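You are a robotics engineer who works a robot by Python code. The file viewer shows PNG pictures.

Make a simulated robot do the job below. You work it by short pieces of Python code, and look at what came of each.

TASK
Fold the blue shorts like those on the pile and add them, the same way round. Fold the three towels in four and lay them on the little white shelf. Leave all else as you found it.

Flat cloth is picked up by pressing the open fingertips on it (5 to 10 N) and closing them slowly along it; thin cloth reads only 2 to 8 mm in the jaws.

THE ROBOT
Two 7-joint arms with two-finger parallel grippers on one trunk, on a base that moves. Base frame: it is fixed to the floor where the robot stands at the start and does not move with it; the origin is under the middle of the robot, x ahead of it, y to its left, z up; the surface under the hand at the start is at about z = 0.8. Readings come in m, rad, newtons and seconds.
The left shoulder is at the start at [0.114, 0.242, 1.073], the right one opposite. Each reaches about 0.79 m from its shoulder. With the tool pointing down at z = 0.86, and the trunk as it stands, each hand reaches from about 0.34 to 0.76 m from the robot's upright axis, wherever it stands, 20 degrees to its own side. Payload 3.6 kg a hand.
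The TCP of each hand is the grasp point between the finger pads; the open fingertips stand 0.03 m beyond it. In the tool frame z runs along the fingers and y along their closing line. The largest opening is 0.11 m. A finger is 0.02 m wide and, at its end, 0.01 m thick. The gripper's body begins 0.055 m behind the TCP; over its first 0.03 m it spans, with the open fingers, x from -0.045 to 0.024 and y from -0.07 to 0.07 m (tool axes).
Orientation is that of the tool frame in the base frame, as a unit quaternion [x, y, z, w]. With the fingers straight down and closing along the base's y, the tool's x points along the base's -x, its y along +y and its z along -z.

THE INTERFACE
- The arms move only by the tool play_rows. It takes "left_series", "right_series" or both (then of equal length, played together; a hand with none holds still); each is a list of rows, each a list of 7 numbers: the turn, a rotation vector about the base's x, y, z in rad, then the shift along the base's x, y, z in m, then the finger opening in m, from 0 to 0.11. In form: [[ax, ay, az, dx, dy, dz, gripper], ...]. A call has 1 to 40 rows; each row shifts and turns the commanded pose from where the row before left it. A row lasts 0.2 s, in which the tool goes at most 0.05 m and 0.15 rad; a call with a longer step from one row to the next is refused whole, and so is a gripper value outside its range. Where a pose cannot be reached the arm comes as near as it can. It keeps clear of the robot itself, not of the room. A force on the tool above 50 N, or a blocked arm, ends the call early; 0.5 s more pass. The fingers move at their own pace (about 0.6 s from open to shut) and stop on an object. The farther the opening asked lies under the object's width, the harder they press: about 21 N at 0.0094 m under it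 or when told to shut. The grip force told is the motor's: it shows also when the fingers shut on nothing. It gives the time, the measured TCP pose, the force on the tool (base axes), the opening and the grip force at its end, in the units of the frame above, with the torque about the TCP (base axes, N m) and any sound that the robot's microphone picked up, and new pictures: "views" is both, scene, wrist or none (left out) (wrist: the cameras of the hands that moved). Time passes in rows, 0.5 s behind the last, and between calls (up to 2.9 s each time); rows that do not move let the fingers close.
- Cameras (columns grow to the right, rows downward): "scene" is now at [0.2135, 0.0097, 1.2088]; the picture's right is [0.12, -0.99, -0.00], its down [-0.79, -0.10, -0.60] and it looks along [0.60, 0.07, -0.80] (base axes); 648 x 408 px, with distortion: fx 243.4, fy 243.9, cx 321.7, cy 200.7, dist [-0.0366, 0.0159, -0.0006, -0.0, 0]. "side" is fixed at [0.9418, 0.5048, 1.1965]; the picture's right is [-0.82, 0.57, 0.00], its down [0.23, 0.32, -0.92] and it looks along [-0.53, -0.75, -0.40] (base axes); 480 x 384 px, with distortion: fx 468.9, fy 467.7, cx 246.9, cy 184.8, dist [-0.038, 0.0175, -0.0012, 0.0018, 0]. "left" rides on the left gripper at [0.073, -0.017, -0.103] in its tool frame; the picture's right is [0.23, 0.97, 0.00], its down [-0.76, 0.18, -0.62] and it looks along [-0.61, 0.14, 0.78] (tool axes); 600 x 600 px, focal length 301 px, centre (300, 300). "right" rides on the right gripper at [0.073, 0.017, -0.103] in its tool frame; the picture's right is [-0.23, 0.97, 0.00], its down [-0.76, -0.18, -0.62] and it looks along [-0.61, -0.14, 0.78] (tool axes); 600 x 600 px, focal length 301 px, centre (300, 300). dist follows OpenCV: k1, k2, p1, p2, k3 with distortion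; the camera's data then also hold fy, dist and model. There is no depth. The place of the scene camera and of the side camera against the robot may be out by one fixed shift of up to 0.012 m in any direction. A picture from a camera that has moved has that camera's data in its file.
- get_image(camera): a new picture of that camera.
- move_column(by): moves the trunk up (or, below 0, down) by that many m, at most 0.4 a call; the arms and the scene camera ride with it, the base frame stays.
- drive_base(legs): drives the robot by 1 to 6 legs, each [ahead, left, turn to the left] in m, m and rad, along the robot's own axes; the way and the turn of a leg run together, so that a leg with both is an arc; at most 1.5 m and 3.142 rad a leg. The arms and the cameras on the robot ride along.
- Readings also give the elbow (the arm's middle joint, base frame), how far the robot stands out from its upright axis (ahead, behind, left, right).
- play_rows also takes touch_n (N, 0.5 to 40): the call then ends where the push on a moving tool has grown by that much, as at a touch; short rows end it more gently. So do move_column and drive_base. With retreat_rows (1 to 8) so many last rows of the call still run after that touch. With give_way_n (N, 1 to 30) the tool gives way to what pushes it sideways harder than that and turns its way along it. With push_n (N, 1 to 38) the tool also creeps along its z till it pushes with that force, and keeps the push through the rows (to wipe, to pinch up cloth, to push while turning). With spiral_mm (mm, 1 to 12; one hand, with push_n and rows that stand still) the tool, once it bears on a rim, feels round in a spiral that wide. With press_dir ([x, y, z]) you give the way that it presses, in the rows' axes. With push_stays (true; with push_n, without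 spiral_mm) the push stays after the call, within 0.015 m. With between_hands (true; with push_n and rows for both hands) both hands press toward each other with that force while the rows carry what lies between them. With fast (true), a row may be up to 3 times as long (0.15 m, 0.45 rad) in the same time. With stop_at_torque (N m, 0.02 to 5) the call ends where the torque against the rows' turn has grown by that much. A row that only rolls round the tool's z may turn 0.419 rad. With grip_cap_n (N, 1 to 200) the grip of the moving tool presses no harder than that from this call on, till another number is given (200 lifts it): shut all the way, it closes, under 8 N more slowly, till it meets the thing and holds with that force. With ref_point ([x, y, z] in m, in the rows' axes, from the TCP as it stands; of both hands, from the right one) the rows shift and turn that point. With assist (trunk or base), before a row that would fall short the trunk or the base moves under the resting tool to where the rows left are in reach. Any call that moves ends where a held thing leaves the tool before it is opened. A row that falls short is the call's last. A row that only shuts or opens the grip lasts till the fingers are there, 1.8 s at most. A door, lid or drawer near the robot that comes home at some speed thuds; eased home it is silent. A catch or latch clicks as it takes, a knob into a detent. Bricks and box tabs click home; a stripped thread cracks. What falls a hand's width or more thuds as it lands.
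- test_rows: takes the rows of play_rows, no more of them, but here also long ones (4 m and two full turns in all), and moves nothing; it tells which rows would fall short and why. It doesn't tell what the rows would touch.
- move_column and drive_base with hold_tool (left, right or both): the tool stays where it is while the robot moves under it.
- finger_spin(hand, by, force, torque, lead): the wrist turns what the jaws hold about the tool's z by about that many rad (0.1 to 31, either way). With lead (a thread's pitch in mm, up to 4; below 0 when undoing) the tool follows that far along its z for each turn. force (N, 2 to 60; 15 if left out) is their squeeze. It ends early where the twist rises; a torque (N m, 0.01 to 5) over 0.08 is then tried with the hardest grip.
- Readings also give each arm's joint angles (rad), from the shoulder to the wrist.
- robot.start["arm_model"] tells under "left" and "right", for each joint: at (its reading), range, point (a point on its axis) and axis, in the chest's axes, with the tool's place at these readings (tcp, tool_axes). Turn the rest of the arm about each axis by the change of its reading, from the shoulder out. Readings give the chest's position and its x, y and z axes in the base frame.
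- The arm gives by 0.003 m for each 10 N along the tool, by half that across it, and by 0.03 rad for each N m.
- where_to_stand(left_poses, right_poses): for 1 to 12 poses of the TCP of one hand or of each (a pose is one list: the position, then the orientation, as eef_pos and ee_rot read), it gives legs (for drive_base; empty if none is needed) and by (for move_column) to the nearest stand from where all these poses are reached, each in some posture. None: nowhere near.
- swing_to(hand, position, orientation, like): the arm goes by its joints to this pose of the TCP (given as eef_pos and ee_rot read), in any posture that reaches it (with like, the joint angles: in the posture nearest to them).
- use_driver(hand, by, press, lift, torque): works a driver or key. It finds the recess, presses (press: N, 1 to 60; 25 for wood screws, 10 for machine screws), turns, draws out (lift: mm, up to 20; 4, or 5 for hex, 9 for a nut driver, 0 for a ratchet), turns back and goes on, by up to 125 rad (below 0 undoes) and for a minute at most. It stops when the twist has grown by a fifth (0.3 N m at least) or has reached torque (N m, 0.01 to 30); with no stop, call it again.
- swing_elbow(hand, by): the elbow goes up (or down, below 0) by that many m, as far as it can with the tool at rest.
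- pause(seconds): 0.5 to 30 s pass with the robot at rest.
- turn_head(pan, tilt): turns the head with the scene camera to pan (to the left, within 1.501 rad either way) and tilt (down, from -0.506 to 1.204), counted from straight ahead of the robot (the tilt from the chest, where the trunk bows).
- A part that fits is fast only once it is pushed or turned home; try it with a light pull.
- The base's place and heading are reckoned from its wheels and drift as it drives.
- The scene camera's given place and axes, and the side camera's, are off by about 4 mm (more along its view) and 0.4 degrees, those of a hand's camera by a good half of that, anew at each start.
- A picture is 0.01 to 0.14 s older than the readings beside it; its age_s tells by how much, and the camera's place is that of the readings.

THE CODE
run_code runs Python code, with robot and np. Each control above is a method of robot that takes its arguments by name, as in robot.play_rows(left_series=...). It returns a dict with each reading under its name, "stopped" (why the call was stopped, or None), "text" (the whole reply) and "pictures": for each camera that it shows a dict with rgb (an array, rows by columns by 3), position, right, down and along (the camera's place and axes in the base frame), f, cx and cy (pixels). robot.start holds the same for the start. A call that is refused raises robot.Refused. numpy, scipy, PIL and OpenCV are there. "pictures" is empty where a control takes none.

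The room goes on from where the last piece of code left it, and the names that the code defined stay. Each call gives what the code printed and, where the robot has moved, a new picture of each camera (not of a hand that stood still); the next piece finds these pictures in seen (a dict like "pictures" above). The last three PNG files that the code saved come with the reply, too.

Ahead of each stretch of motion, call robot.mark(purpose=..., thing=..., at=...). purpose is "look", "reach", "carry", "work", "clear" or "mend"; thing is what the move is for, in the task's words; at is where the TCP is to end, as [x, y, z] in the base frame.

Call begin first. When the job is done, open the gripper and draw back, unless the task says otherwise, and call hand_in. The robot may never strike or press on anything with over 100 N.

Request:
begin()

```text
The code runs in /workdir/runs/start0.
clock: 0.0
left_eef_pos: [0.4071, 0.0423, 1.0614]
left_ee_rot: [0.001, 1.0, -0.001, -0.001]
left_ft_force: [0.0, 0.0, 0.0]
left_moment: [0.0, 0.0, 0.0]
left_width: 0.11
left_finger_force: 0.1
left_joint angles: [2.546, 0.363, -1.751, 1.901, 2.772, -1.756, 1.977]
left_elbow: [0.346, 0.3259, 1.266]
right_eef_pos: [0.4268, -0.3782, 1.0284]
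right_ee_rot: [-0.003, 1.0, 0.001, 0.004]
right_ft_force: [0.0, 0.0, 0.0]
right_moment: [0.0, 0.0, 0.0]
right_width: 0.11
right_finger_force: 0.1
right_joint angles: [2.798, 1.29, -2.175, 2.019, 2.697, -2.192, 1.452]
right_elbow: [0.1899, -0.535, 1.1531]
trunk travel left (down, up): [-0.191, 0.572]
robot x, y, heading: [0.0017, 0.002, 0.004]
stands out: [0.48, 0.27, 0.39, 0.61]
chest position: [0.095, -0.0005, 1.0777]
chest axes: [[0.9649, 0.0, -0.2625], [0.0, 1.0, 0.0001], [0.2625, -0.0002, 0.9649]]
head pan, tilt: [0.12, 0.927]
at 0 s; pictures: scene, right, left, side
```

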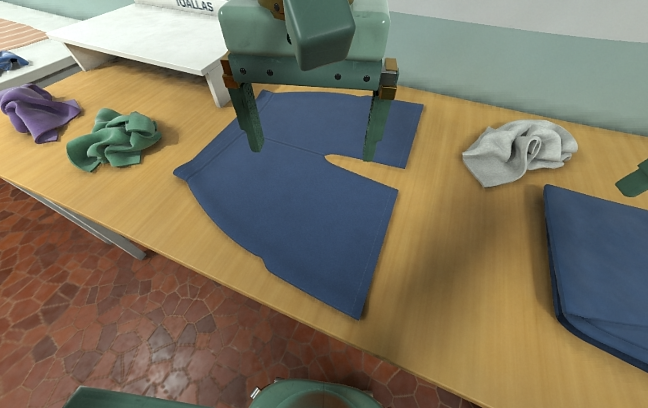

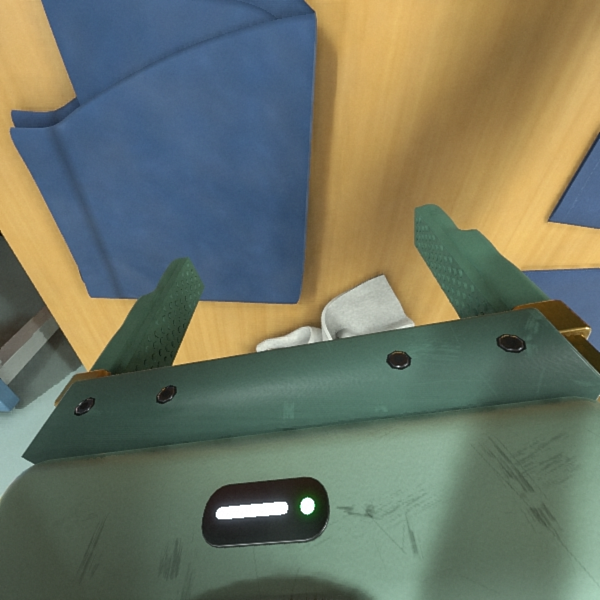

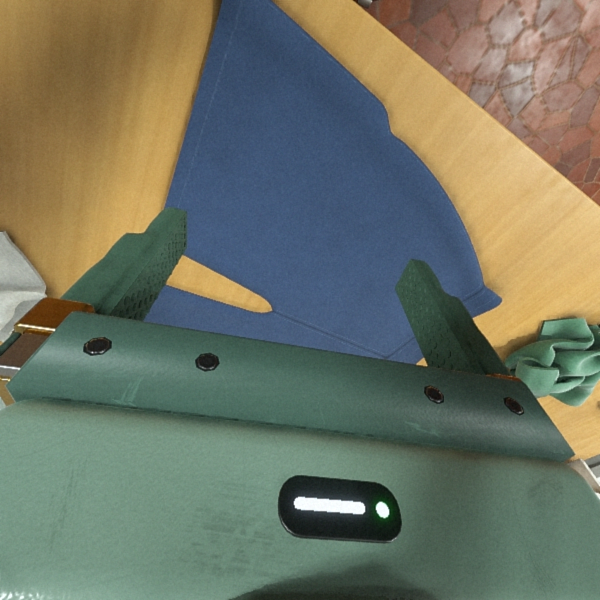

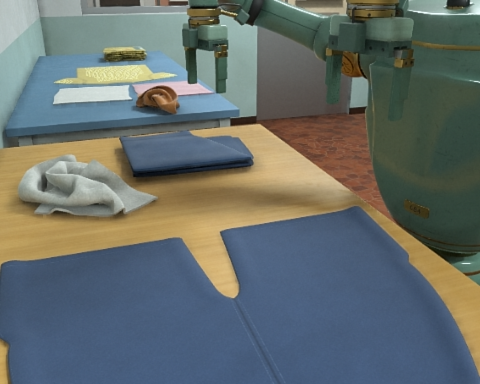

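```python
import cv2, json
from PIL import Image
print(robot.start.keys())
for k,v in robot.start.items():
    if k not in('pictures','text'): print(k, v)
P=robot.start['pictures']
for k,v in P.items():
    print(k,{a:b for a,b in v.items() if a!='rgb'})
def save(img,name,scale=1,crop=None):
    a=img
    if crop: a=a[crop[1]:crop[3],crop[0]:crop[2]]
    im=Image.fromarray(np.ascontiguousarray(a).astype(np.uint8))
    if scale!=1: im=im.resize((int(im.width*scale),int(im.height*scale)),Image.LANCZOS)
    im.save(name)
save(P['scene']['rgb'],'a.png',2.5)
save(P['side']['rgb'],'b.png',3)
save(P['right']['rgb'],'c.png',2)
print([m for m in dir(robot) if not m.startswith('_')])
```

```text
dict_keys(['stopped', 'text', 'clock', 'left_eef_pos', 'left_ee_rot', 'left_ft_force', 'left_moment', 'left_width', 'left_finger_force', 'left_joint angles', 'left_elbow', 'right_eef_pos', 'right_ee_rot', 'right_ft_force', 'right_moment', 'right_width', 'right_finger_force', 'right_joint angles', 'right_elbow', 'trunk travel left (down, up)', 'robot x, y, heading', 'stands out', 'chest position', 'chest axes', 'head pan, tilt', 'pictures', 'arm_model'])
stopped None
clock 0.0
left_eef_pos [0.4071, 0.0423, 1.0614]
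left_ee_rot [0.001, 1.0, -0.001, -0.001]
left_ft_force [0.0, 0.0, 0.0]
left_moment [0.0, 0.0, 0.0]
left_width 0.11
left_finger_force 0.1
left_joint angles [2.546, 0.363, -1.751, 1.901, 2.772, -1.756, 1.977]
left_elbow [0.346, 0.3259, 1.266]
right_eef_pos [0.4268, -0.3782, 1.0284]
right_ee_rot [-0.003, 1.0, 0.001, 0.004]
right_ft_force [0.0, 0.0, 0.0]
right_moment [0.0, 0.0, 0.0]
right_width 0.11
right_finger_force 0.1
right_joint angles [2.798, 1.29, -2.175, 2.019, 2.697, -2.192, 1.452]
right_elbow [0.1899, -0.535, 1.1531]
trunk travel left (down, up) [-0.191, 0.572]
robot x, y, heading [0.0017, 0.002, 0.004]
stands out [0.48, 0.27, 0.39, 0.61]
chest position [0.095, -0.0005, 1.0777]
chest axes [[0.9649, 0.0, -0.2625], [0.0, 1.0, 0.0001], [0.2625, -0.0002, 0.9649]]
head pan, tilt [0.12, 0.927]
arm_model {'left': {'at': [2.54661, 0.36303, -1.75004, 1.90014, 2.77158, -1.75615, 1.97833], 'range': [[-1.15192, 2.96706], [-0.40143, 2.56563], [-2.56563, 2.56563], [0.03491, 2.51327], [-2.86234, 2.86234], [-2.86234, 2.86234], [-3.00197, 3.00197]], 'point': [[0.0193, 0.1738, 0.0001], [0.0193, 0.2419, 0.0001], [0.0683, 0.2751, 0.0726], [0.1927, 0.3259, 0.2473], [0.2247, 0.2362, 0.2639], [0.2552, 0.0432, 0.25], [0.2695, 0.0431, 0.1969]], 'axis': [[0.0, -1.0, 0.0001], [-0.8285, 0.0001, 0.56], [-0.5235, -0.3552, -0.7744], [0.7798, 0.1666, -0.6035], [-0.1556, 0.9853, 0.0709], [-0.8972, 0.3463, 0.2741], [-0.2615, 0.0029, 0.9652]], 'slides': [False, False, False, False, False, False, False], 'tcp': [0.3048, 0.0427, 0.0666], 'tool_axes': [[-0.9652, 0.002, -0.2615], [0.0027, 1.0, -0.0023], [0.2615, -0.0029, -0.9652]]}, 'right': {'at': [2.79706, 1.29032, -2.17416, 2.01847, 2.69618, -2.19178, 1.45176], 'range': [[-1.15192, 2.96706], [-0.40143, 2.56563], [-2.56563, 2.56563], [0.03491, 2.51327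], [-2.86234, 2.86234], [-2.86234, 2.86234], [-3.00197, 3.00197]], 'point': [[0.0193, -0.1735, 0.0002], [0.0193, -0.2415, 0.0002], [0.028, -0.3315, 0.0246], [0.0718, -0.5347, 0.0977], [0.1472, -0.4998, 0.1471], [0.2807, -0.3781, 0.2227], [0.2956, -0.3781, 0.1698]], 'axis': [[0.0, -1.0, 0.0001], [0.9414, -0.0001, -0.3372], [0.0933, -0.9609, 0.2607], [-0.5913, 0.1572, 0.791], [0.6817, 0.6214, 0.3862], [0.9638, -0.0983, -0.2479], [0.2715, 0.0007, -0.9624]], 'slides': [False, False, False, False, False, False, False], 'tcp': [0.3322, -0.378, 0.0398], 'tool_axes': [[-0.9624, -0.0048, -0.2715], [-0.0048, 1.0, -0.0007], [0.2715, 0.0007, -0.9624]]}}
scene {'position': array([0.2135, 0.0097, 1.2088]), 'right': array([ 1.207e-01, -9.927e-01, -2.000e-04]), 'down': array([-0.7944, -0.0964, -0.5997]), 'along': array([ 0.5953,  0.0725, -0.8002]), 'f': 243.4, 'cx': 321.7, 'cy': 200.7, 'fy': 243.9, 'dist': array([-0.0366,  0.0159, -0.0006, -0.    ,  0.    ]), 'model': 'radial', 'age_s': 0.105}
right {'position': array([ 0.3524, -0.3622,  1.1303]), 'right': array([0.2229, 0.9748, 0.0026]), 'down': array([ 0.7569, -0.1748,  0.6298]), 'along': array([ 0.6144, -0.1385, -0.7767]), 'f': 300.7, 'cx': 300.0, 'cy': 300.0, 'age_s': 0.112}
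left {'position': array([0.3336, 0.0253, 1.1653]), 'right': array([-0.2246,  0.9744, -0.0026]), 'down': array([0.7631, 0.1776, 0.6215]), 'along': array([ 0.606 ,  0.1377, -0.7834]), 'f': 300.7, 'cx': 300.0, 'cy': 300.0, 'age_s': 0.112}
side {'position': array([0.9418, 0.5048, 1.1965]), 'right': array([-0.82  ,  0.5724,  0.    ]), 'down': array([ 0.2262,  0.3241, -0.9186]), 'along': array([-0.5258, -0.7532, -0.3952]), 'f': 468.9, 'cx': 246.9, 'cy': 184.8, 'fy': 467.7, 'dist': array([-0.038 ,  0.0175, -0.0012,  0.0018,  0.    ]), 'model': 'radial', 'age_s': 0.116}
['Refused', 'start']
at 0 s; pictures: a.png, b.png, c.png
```

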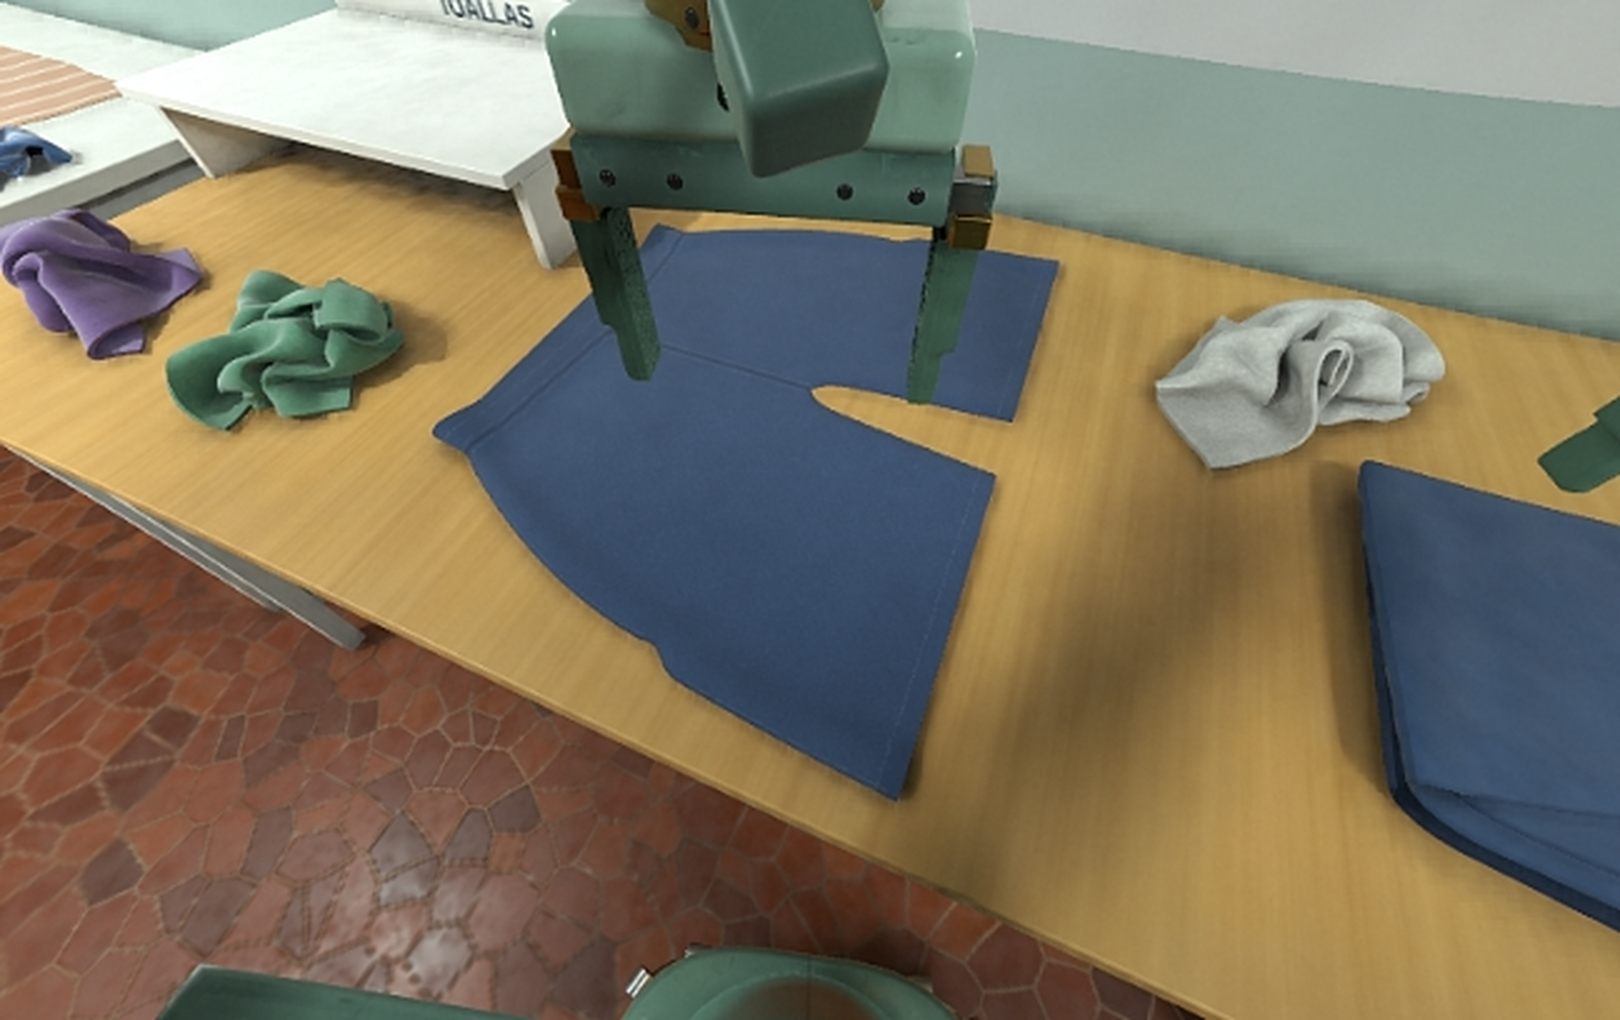

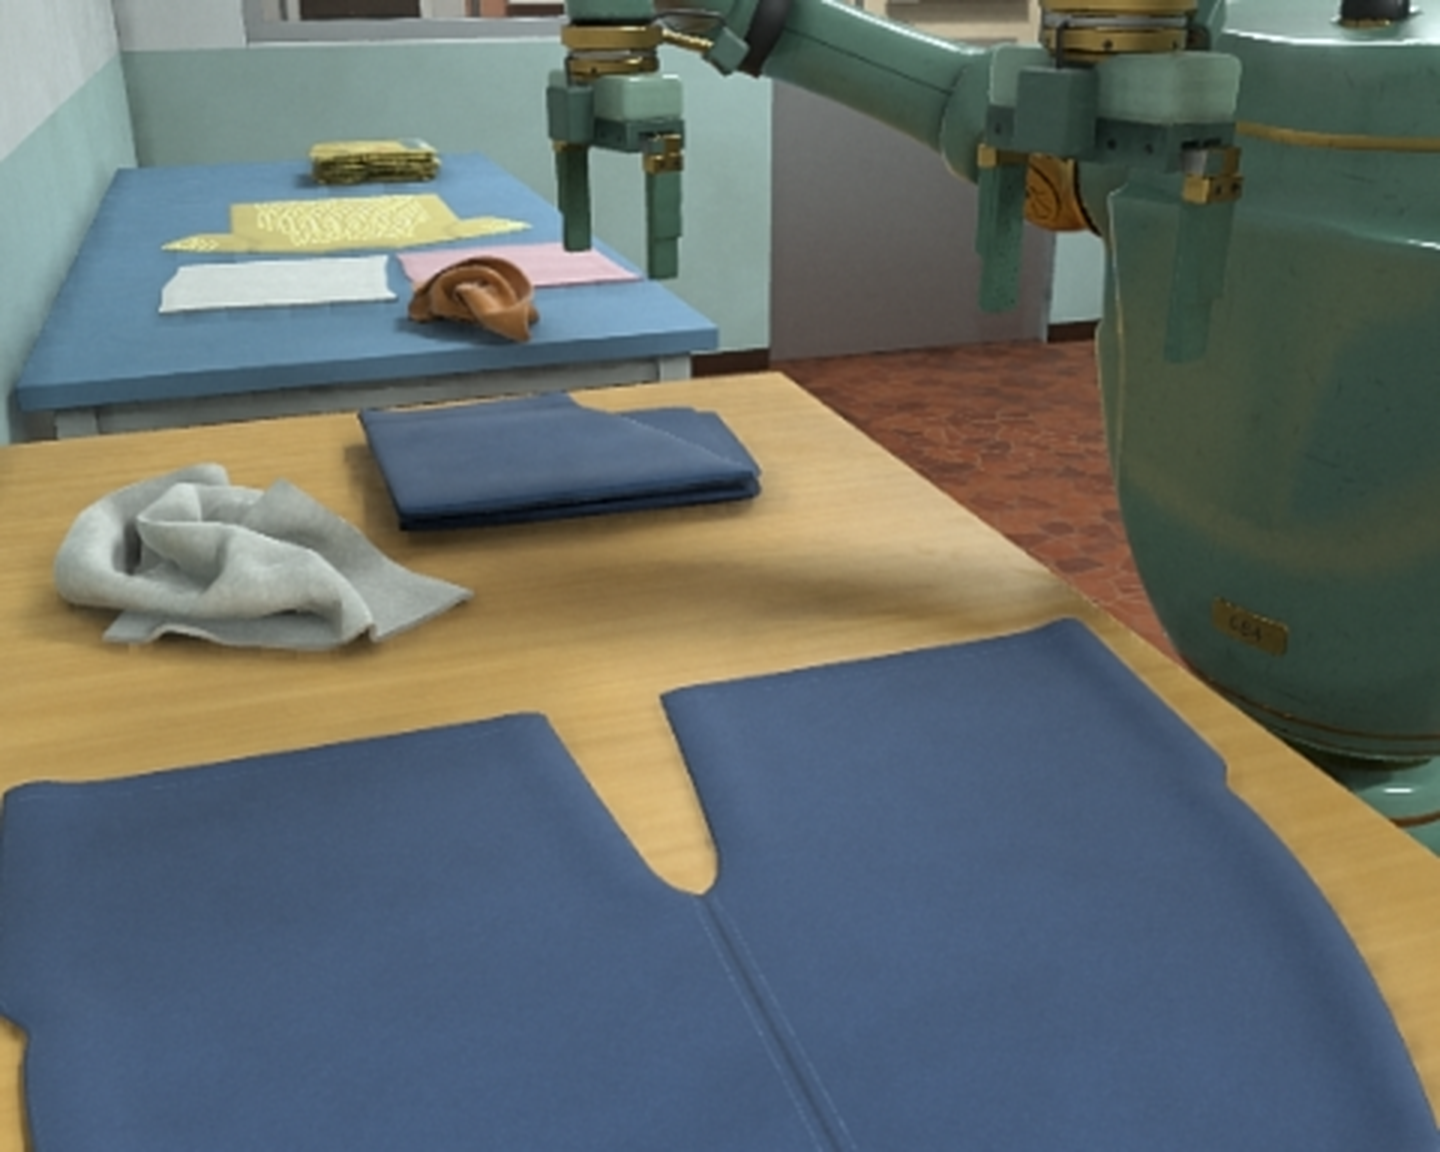

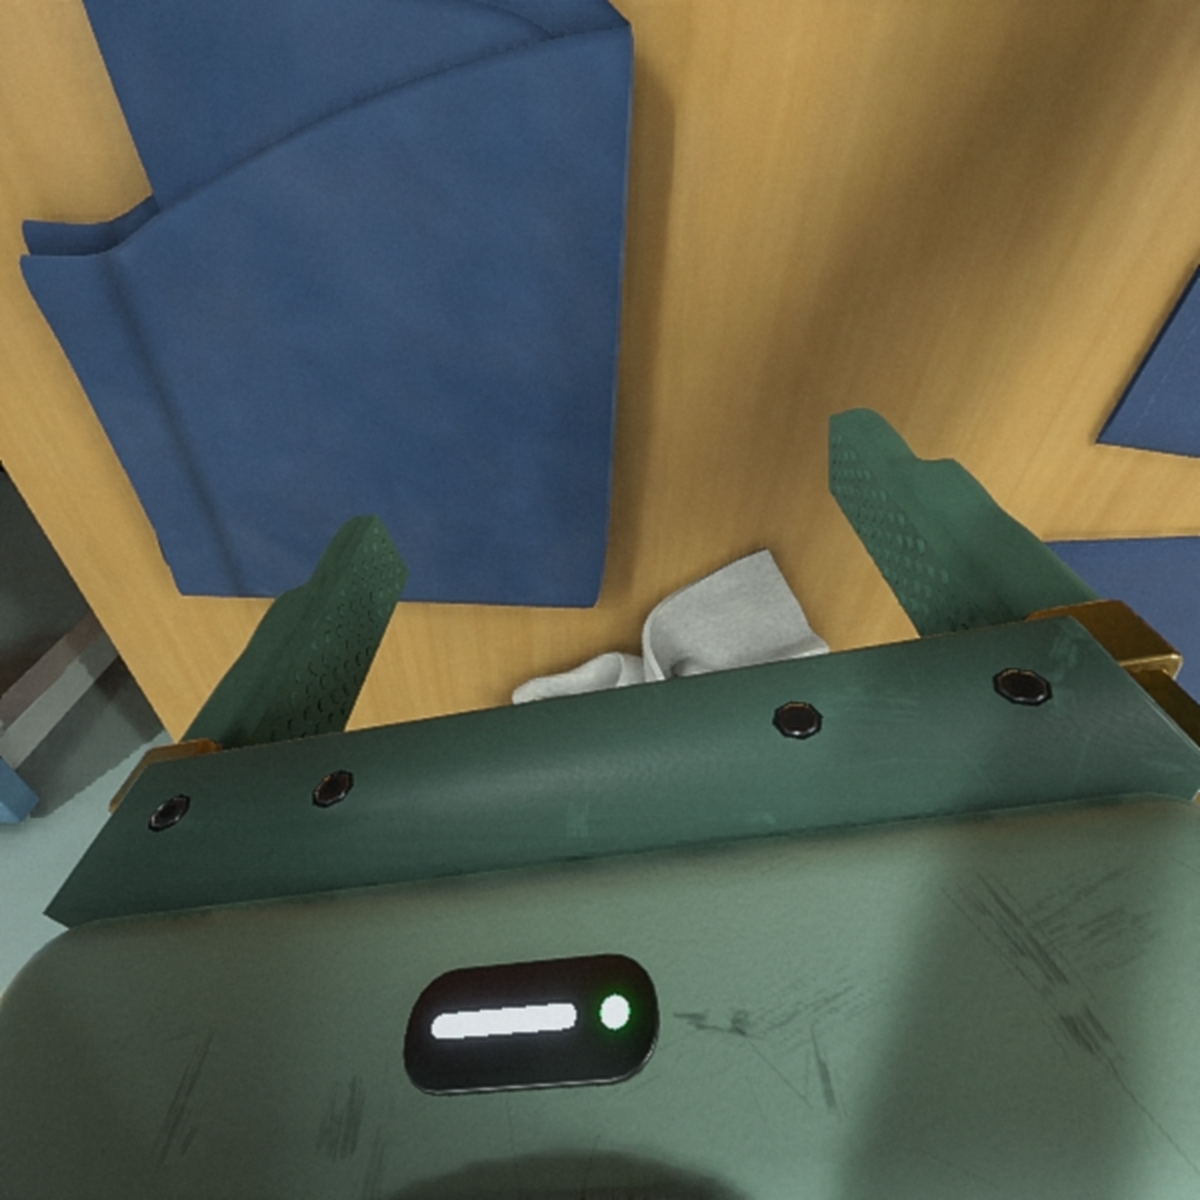

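```python
from scipy.spatial.transform import Rotation as R
def KD(c):
    K=np.array([[c['f'],0,c['cx']],[0,c.get('fy',c['f']),c['cy']],[0,0,1.]])
    D=np.array(c.get('dist',np.zeros(5)),float)
    return K,D
def Rc(c):
    M=np.array([c['right'],c['down'],c['along']],float)
    u,_,vt=np.linalg.svd(M); return u@vt
def proj(c,X):
    X=np.atleast_2d(np.array(X,float)); K,D=KD(c)
    q=(X-np.array(c['position']))@Rc(c).T
    z=q[:,2].copy(); zz=np.where(z>1e-3,z,1e-3)
    x=q[:,0]/zz;y=q[:,1]/zz; r2=x*x+y*y
    k1,k2,p1,p2,k3=D
    rad=1+k1*r2+k2*r2**2+k3*r2**3
    xd=x*rad+2*p1*x*y+p2*(r2+2*x*x); yd=y*rad+p1*(r2+2*y*y)+2*p2*x*y
    uv=np.stack([K[0,0]*xd+K[0,2],K[1,1]*yd+K[1,2]],1)
    uv[z<1e-3]=-1e4
    return uv
def ray(c,uv):
    K,D=KD(c)
    p=cv2.undistortPointsIter(np.array([[uv]],float),K,D,None,None,(3,50,1e-9))[0,0]
    d=Rc(c).T@np.array([p[0],p[1],1.]); return d/np.linalg.norm(d)
def onz(c,uv,z):
    d=ray(c,uv); o=np.array(c['position']); return o+d*(z-o[2])/d[2]
def tri(*obs):
    A=np.zeros((3,3));b=np.zeros(3)
    for c,uv in obs:
        d=ray(c,uv);M=np.eye(3)-np.outer(d,d);A+=M;b+=M@np.array(c['position'])
    X=np.linalg.solve(A,b)
    return X,[float(np.linalg.norm(np.cross(X-np.array(c['position']),ray(c,uv)))) for c,uv in obs]
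def ortho(c,z,xr=(0.1,1.1),yr=(-0.9,1.1),ppm=700,grid=0.1,lab=True):
    # picture up = +x, picture left = +y
    H=int((xr[1]-xr[0])*ppm);W=int((yr[1]-yr[0])*ppm)
    xs=xr[1]-(np.arange(H)+.5)/ppm; ys=yr[1]-(np.arange(W)+.5)/ppm
    X,Y=np.meshgrid(xs,ys,indexing='ij')
    uv=proj(c,np.stack([X.ravel(),Y.ravel(),np.full(X.size,z)],1)).astype(np.float32)
    im=cv2.remap(np.ascontiguousarray(c['rgb']).astype(np.uint8),uv[:,0].reshape(H,W),uv[:,1].reshape(H,W),cv2.INTER_CUBIC)
    if grid:
        ov=im.copy()
        for x in np.arange(np.ceil(xr[0]/grid)*grid,xr[1],grid):
            r=int((xr[1]-x)*ppm); cv2.line(ov,(0,r),(W,r),(255,255,255),1)
        for y in np.arange(np.ceil(yr[0]/grid)*grid,yr[1],grid):
            q=int((yr[1]-y)*ppm); cv2.line(ov,(q,0),(q,H),(255,255,255),1)
        im=cv2.addWeighted(ov,0.3,im,0.7,0)
        for x in np.arange(np.ceil(xr[0]/grid)*grid,xr[1],grid):
            r=int((xr[1]-x)*ppm); cv2.putText(im,'%.2f'%x,(2,r-2),0,0.45,(255,255,0),1)
        for y in np.arange(np.ceil(yr[0]/grid)*grid,yr[1],grid):
            q=int((yr[1]-y)*ppm); cv2.putText(im,'%.2f'%y,(q+2,12),0,0.45,(255,255,0),1)
    return im
np.set_printoptions(precision=4,suppress=True)
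S=P['scene'];SD=P['side'];
print(tri((S,(994/2.5,476/2.5)),(SD,(661/3,695/3))))
print(tri((S,(1013/2.5,422/2.5)),(SD,(545/3,714/3))))
print(tri((S,(898/2.5,799/2.5)),(SD,(1074/3,619/3))))
print(tri((S,(1059/2.5,261/2.5)),(SD,(6/3,790/3))))
print(tri((S,(811/2.5,392/2.5)),(SD,(701/3,893/3)),(P['left'],(272,309))))
print(tri((S,(1211/2.5,470/2.5)),(SD,(473/3,594/3)),(P['right'],(768/2,549/2))))
save(ortho(S,0.8),'a.png')
save(ortho(P['right'],0.82,(0.1,0.8),(-0.9,0.0),1200),'b.png')
save(ortho(P['left'],0.8,(0.1,0.9),(-0.3,0.7),1200),'c.png')
```

```text
(array([ 0.5673, -0.1141,  0.7968]), [0.000742459298617926, 0.0007424592986179878])
(array([ 0.6336, -0.1348,  0.7973]), [0.0023455812529665308, 0.0023455812529664982])
(array([ 0.2978, -0.0399,  0.7996]), [0.0015523932072790132, 0.001552393207279012])
(array([ 0.9045, -0.2112,  0.804 ]), [0.0020239904430747638, 0.002023990443074488])
(array([0.6508, 0.0541, 0.7954]), [0.003915993976368084, 0.001348268815821254, 0.004066279119318748])
(array([ 0.5969, -0.3047,  0.7985]), [0.002669516353982105, 0.0016714787265529384, 0.0019553205380212248])
at 0 s; pictures: a.png, b.png, c.png
```

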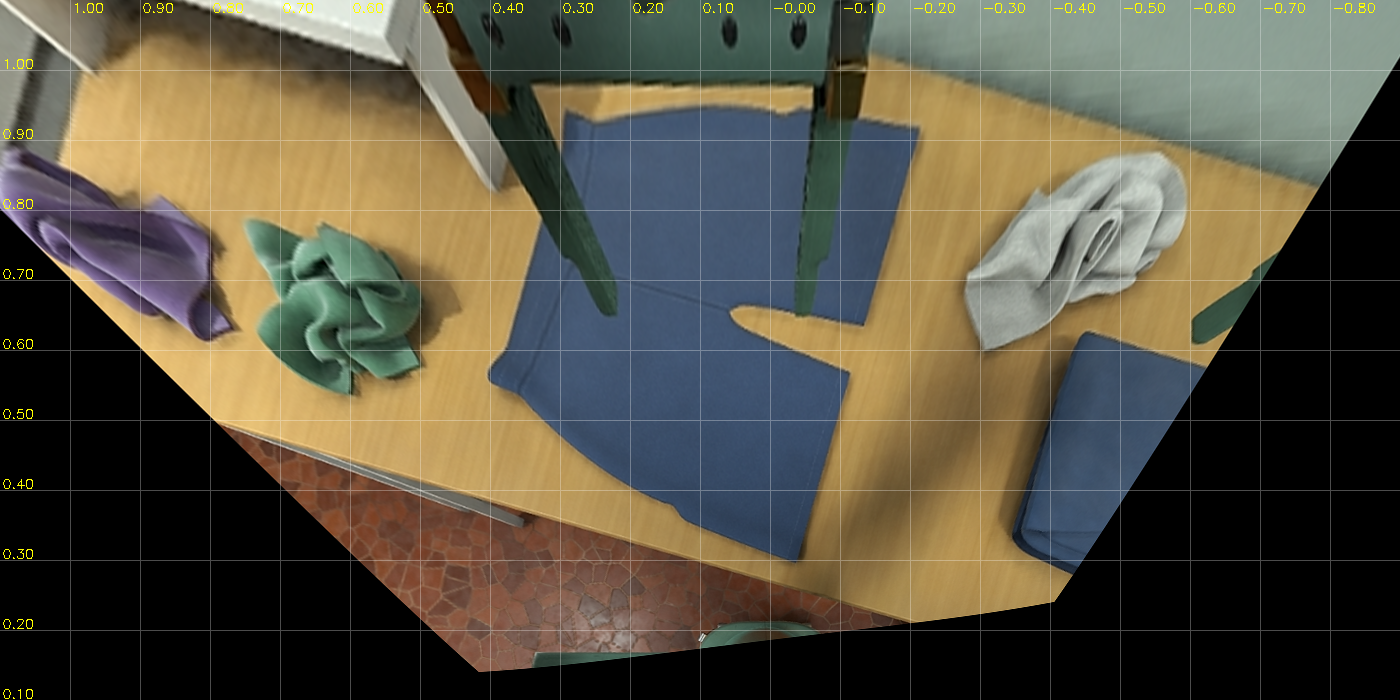

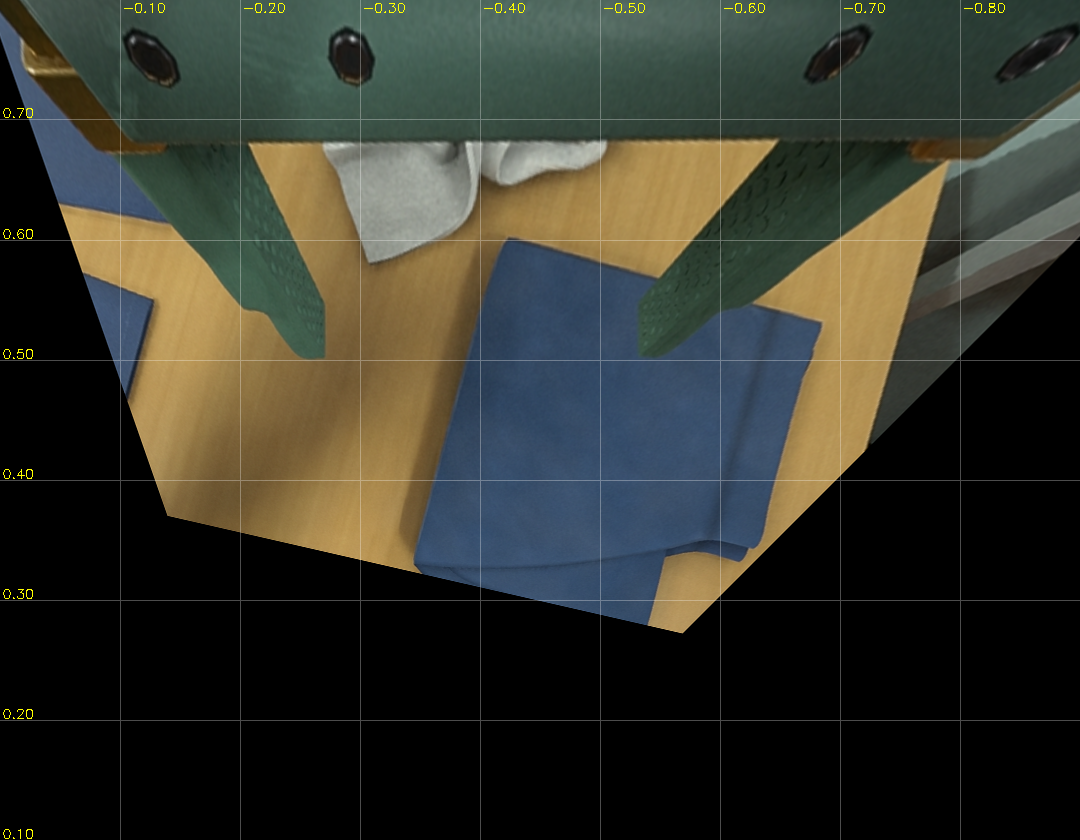

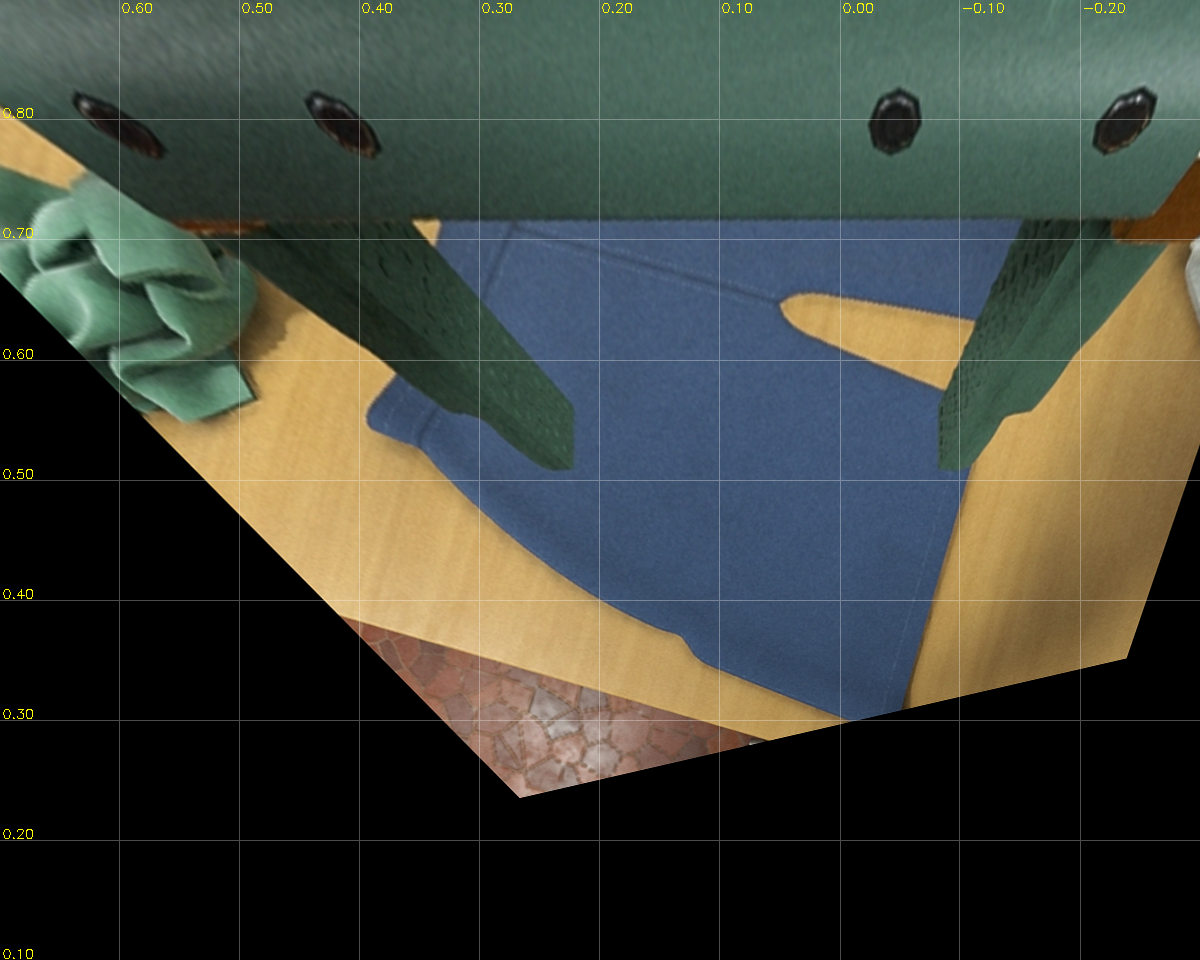

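```python
robot.mark(purpose="look",thing="pile of folded shorts",at=[0.4268,-0.3782,1.0284])
r=robot.turn_head(pan=-0.95,tilt=0.85)
S2=r['pictures']['scene']
print(r['text'])
save(S2['rgb'],'a.png',2.5)
save(ortho(S2,0.815,(0.1,0.9),(-0.9,0.0),1200),'b.png')
save(SD['rgb'],'c.png',8,(105,115,275,190))
```

```text
clock: 1.7
left_eef_pos: [0.4068, 0.042, 1.061]
left_ee_rot: [0.001, 1.0, -0.001, -0.001]
left_ft_force: [-0.1, -0.2, 0.0]
left_moment: [0.02, -0.01, 0.0]
left_width: 0.11
left_finger_force: 0.1
left_joint angles: [2.546, 0.363, -1.751, 1.901, 2.772, -1.756, 1.979]
left_elbow: [0.346, 0.325, 1.2659]
right_eef_pos: [0.4267, -0.3786, 1.0285]
right_ee_rot: [-0.003, 1.0, 0.001, 0.004]
right_ft_force: [0.2, -0.1, 0.0]
right_moment: [0.01, 0.02, 0.0]
right_width: 0.11
right_finger_force: 0.2
right_joint angles: [2.798, 1.292, -2.175, 2.018, 2.697, -2.194, 1.452]
right_elbow: [0.1899, -0.535, 1.1531]
trunk travel left (down, up): [-0.191, 0.572]
robot x, y, heading: [0.0017, 0.002, 0.004]
stands out: [0.48, 0.27, 0.39, 0.61]
chest position: [0.095, -0.0005, 1.0777]
chest axes: [[0.9649, 0.0, -0.2625], [0.0, 1.0, 0.0002], [0.2625, -0.0002, 0.9649]]
head pan, tilt: [-0.948, 0.85]
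at 2 s; pictures: scene, side, a.png, b.png, c.png
```

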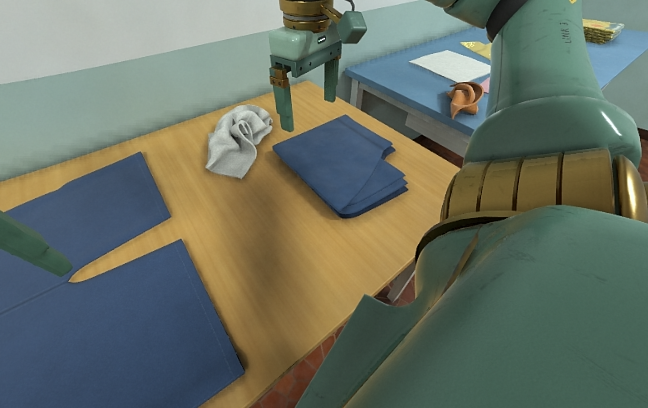

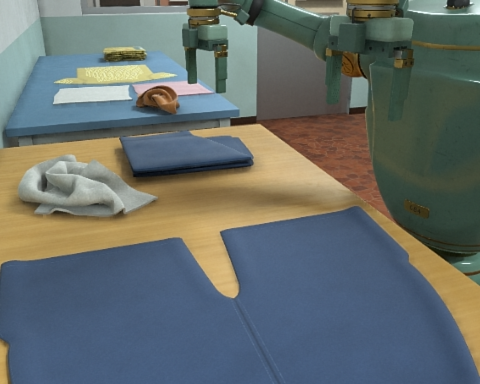

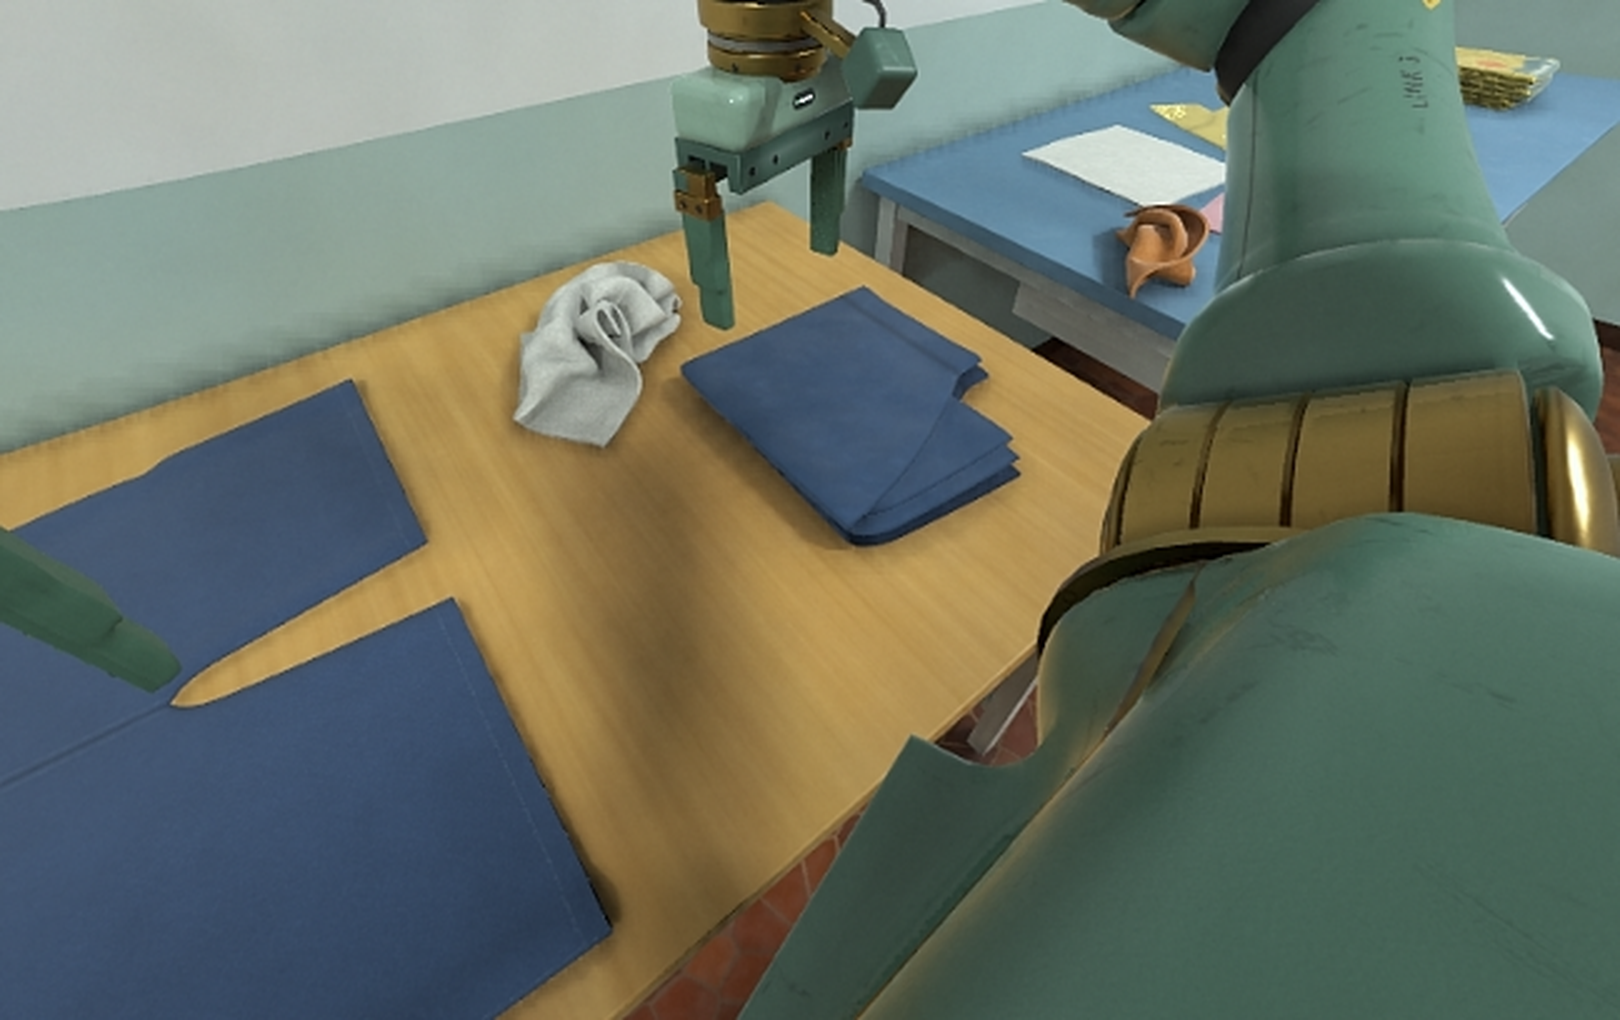

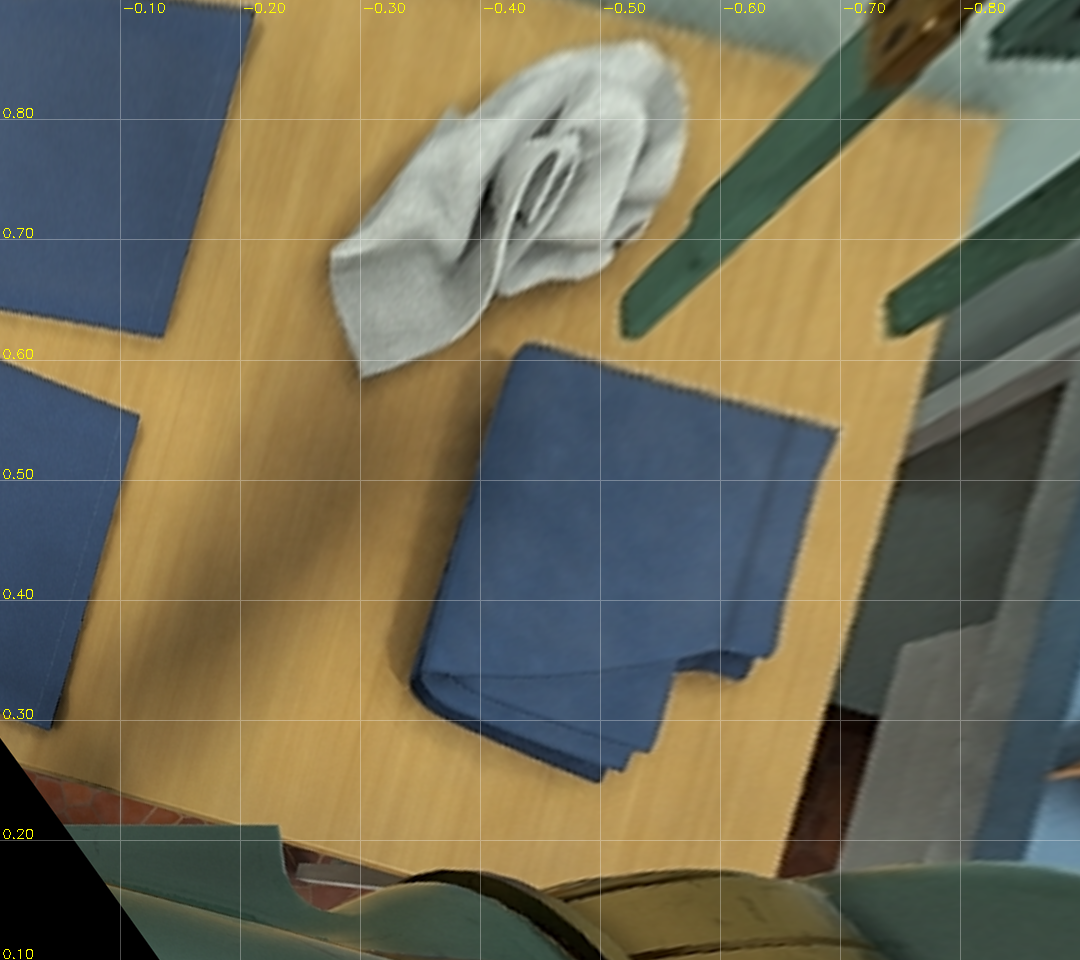

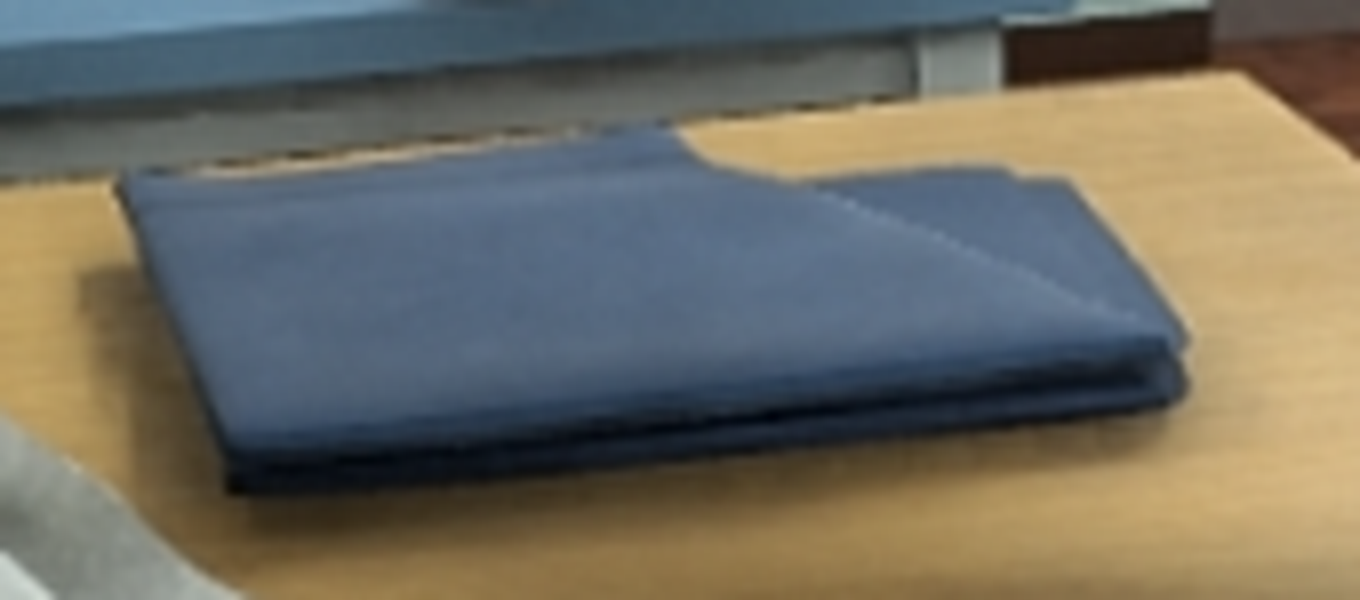

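```python
ZT=0.795
e=np.array([onz(S,(u/2.5,v/2.5),ZT) for u,v in [(0,440),(370,618),(700,775),(1000,915)]])
print(e, np.degrees(np.arctan2(e[0,0]-e[-1,0],e[0,1]-e[-1,1])))
print('pile far-left',tri((S2,(682/2.5,368/2.5)),(SD,(105+228/8,115+455/8)),(P['right'],(597/2,605/2)),(S,(1363/2.5,462/2.5))))
print('pile far-right',tri((S2,(864/2.5,286/2.5)),(SD,(105+115/8,115+175/8)),(P['right'],(182/2,595/2))))
print('pile waist near',tri((S2,(981/2.5,357/2.5)),(SD,(105+675/8,115+128/8)),(P['right'],(22/2,258/2))))
print('pile near-left',tri((S2,(848/2.5,529/2.5)),(SD,(105+1165/8,115+338/8)),(P['right'],(632/2,25/2))))
TH=np.radians(-16)
def T(u,v,z): return np.array([u*np.cos(TH)-v*np.sin(TH),u*np.sin(TH)+v*np.cos(TH),z])
def UV(p): 
    p=np.array(p); return np.array([p[0]*np.cos(TH)+p[1]*np.sin(TH),-p[0]*np.sin(TH)+p[1]*np.cos(TH),p[2]])
R0=R.from_quat([0,1,0,0])
def ori(yaw=0,tilt=0,az=0):
    # yaw (deg) relative to the table; tilt (deg): fingertips lean toward the table azimuth az (deg)
    r=R.from_euler('z',TH+np.radians(yaw))*R0
    a=TH+np.radians(az); ax=np.array([np.sin(a),-np.cos(a),0])
    return R.from_rotvec(ax*np.radians(tilt))*r
print(ori(0,30,0).as_matrix())
def pose(p,r): return list(map(float,p))+list(map(float,r.as_quat()))
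for t in (0,20,35,50):
    w=robot.where_to_stand(left_poses=[pose(T(0.79,0.5,0.825),ori(0,t))],right_poses=[pose(T(0.89,0.08,0.825),ori(0,t))])
    print(t,w['text'])
```

```text
[[ 0.5015  0.801   0.795 ]
 [ 0.3732  0.359   0.795 ]
 [ 0.2967  0.0871  0.795 ]
 [ 0.2431 -0.099   0.795 ]] 16.016439710281798
pile far-left (array([ 0.6   , -0.4231,  0.8205]), [0.005293108639561401, 0.004516386526011889, 0.003008066228297356, 0.0012901446765112182])
pile far-right (array([ 0.5323, -0.6861,  0.819 ]), [0.0026411679452991695, 0.002463793171227254, 0.00030947280731015344])
pile waist near (array([ 0.3467, -0.6319,  0.8179]), [0.005207788740295849, 0.003432620678486542, 0.0029276854994760497])
pile near-left (array([ 0.3347, -0.346 ,  0.8205]), [0.003116142151364757, 0.003082413938742698, 0.004592145096716115])
[[-0.8325  0.2756  0.4806]
 [ 0.2387  0.9613 -0.1378]
 [-0.5     0.     -0.866 ]]
0 legs: None
by: None
20 legs: [[0.225, 0.15, 0.0]]
by: 0.1
35 legs: [[0.225, 0.15, 0.0]]
by: 0.1
50 legs: [[0.225, 0.15, 0.0]]
by: 0.1
at 2 s; pictures: scene, side
```

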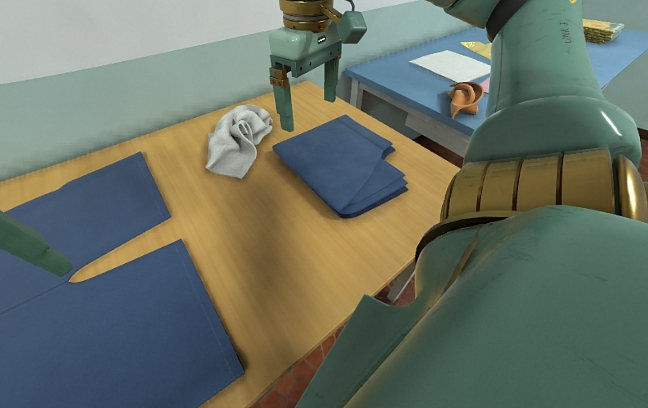

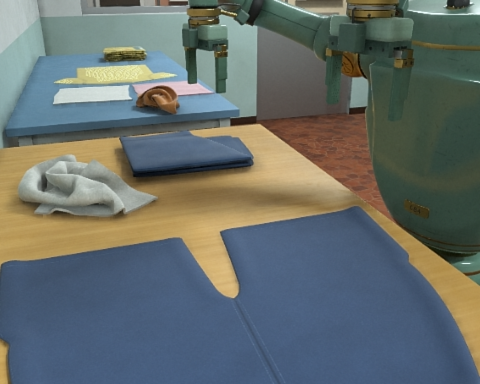

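```python
for u in (0.7,0.75,0.8,0.85,0.9,0.95,1.0):
    out=[]
    for t in (0,30):
        w=robot.where_to_stand(right_poses=[pose(T(u,0.08,0.825),ori(0,t))])
        if w['legs'] is None: out.append(None)
        else: out.append((w['legs'],w['by'],UV(list(w['legs'][0][:2])+[0]) if w['legs'] else None))
    print(u,out)
w=robot.where_to_stand(right_poses=[pose(T(0.5,1.2,0.825),ori(0,0))]);print(w['text'])
w=robot.where_to_stand(right_poses=[pose(T(-0.5,0.0,0.825),ori(0,0))]);print(w['text'])
for x in (0.7,0.75,0.8,0.85,0.9):
    w=robot.test_rows(right_series=[[0,0,0,x-0.4267,-0.22+0.3786,0.825-1.0285,0.11]]);print(x,w['text'])
```

```text
0.7 [([[0.075, 0.0, 0.0], [0.0, 0.0, 0.262]], 0.0, array([0.0721, 0.0207, 0.    ])), ([], -0.1, None)]
0.75 [([[0.075, 0.0, 0.0], [0.0, 0.0, 0.524]], 0.0, array([0.0721, 0.0207, 0.    ])), ([[0.075, 0.075, 0.0]], 0.0, array([0.0514, 0.0928, 0.    ]))]
0.8 [([[0.15, 0.0, 0.0], [0.0, 0.0, 0.524]], 0.1, array([0.1442, 0.0413, 0.    ])), ([[0.075, 0.0, 0.0], [0.0, 0.0, 0.262]], 0.0, array([0.0721, 0.0207, 0.    ]))]
0.85 [([[0.15, 0.0, 0.0], [0.0, 0.0, 1.047]], 0.1, array([0.1442, 0.0413, 0.    ])), ([[0.075, 0.0, 0.0], [0.0, 0.0, 0.524]], 0.0, array([0.0721, 0.0207, 0.    ]))]
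0.9 [([[0.15, 0.0, 0.0], [0.0, 0.0, 1.047]], 0.1, array([0.1442, 0.0413, 0.    ])), ([[0.075, 0.0, 0.0], [0.0, 0.0, 1.047]], 0.0, array([0.0721, 0.0207, 0.    ]))]
0.95 [None, ([[0.15, 0.0, 0.0], [0.0, 0.0, 1.047]], 0.1, array([0.1442, 0.0413, 0.    ]))]
1.0 [None, ([[0.15, 0.0, 0.0], [0.0, 0.0, 1.047]], 0.1, array([0.1442, 0.0413, 0.    ]))]
legs: [[0.3, 0.9, 0.0], [0.0, 0.0, 0.262]]
by: 0.0
legs: [[-0.225, 0.075, 0.0]]
by: 0.0
0.7 every row is in reach
0.75 right hand would fall short: row 1 (row 1: the arm is stretched; short by 0.042 m and 0.0 rad; the last pose is in reach with the trunk moved by -0.1 m; with assist the robot looks for a place from which the rows are in reach)
0.8 right hand would fall short: row 1 (row 1: the arm is stretched; short by 0.099 m and 0.0 rad; no clear posture reaches the last pose from here; it does with the base 0.1 m ahead and 0.0 to the left and the trunk moved by -0.15; with assist the robot looks for a place from which the rows are in reach)
0.85 right hand would fall short: row 1 (row 1: the arm is stretched; short by 0.154 m and 0.0 rad; no clear posture reaches the last pose from here; it does with the base 0.2 m ahead and 0.0 to the left; with assist the robot looks for a place from which the rows are in reach)
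0.9 right hand would fall short: row 1 (row 1: the arm is stretched; short by 0.208 m and 0.0 rad; no clear posture reaches the last pose from here; it does with the base 0.2 m ahead and 0.0 to the left and the trunk moved by -0.15; with assist the robot looks for a place from which the rows are in reach)
at 2 s; pictures: scene, side
```

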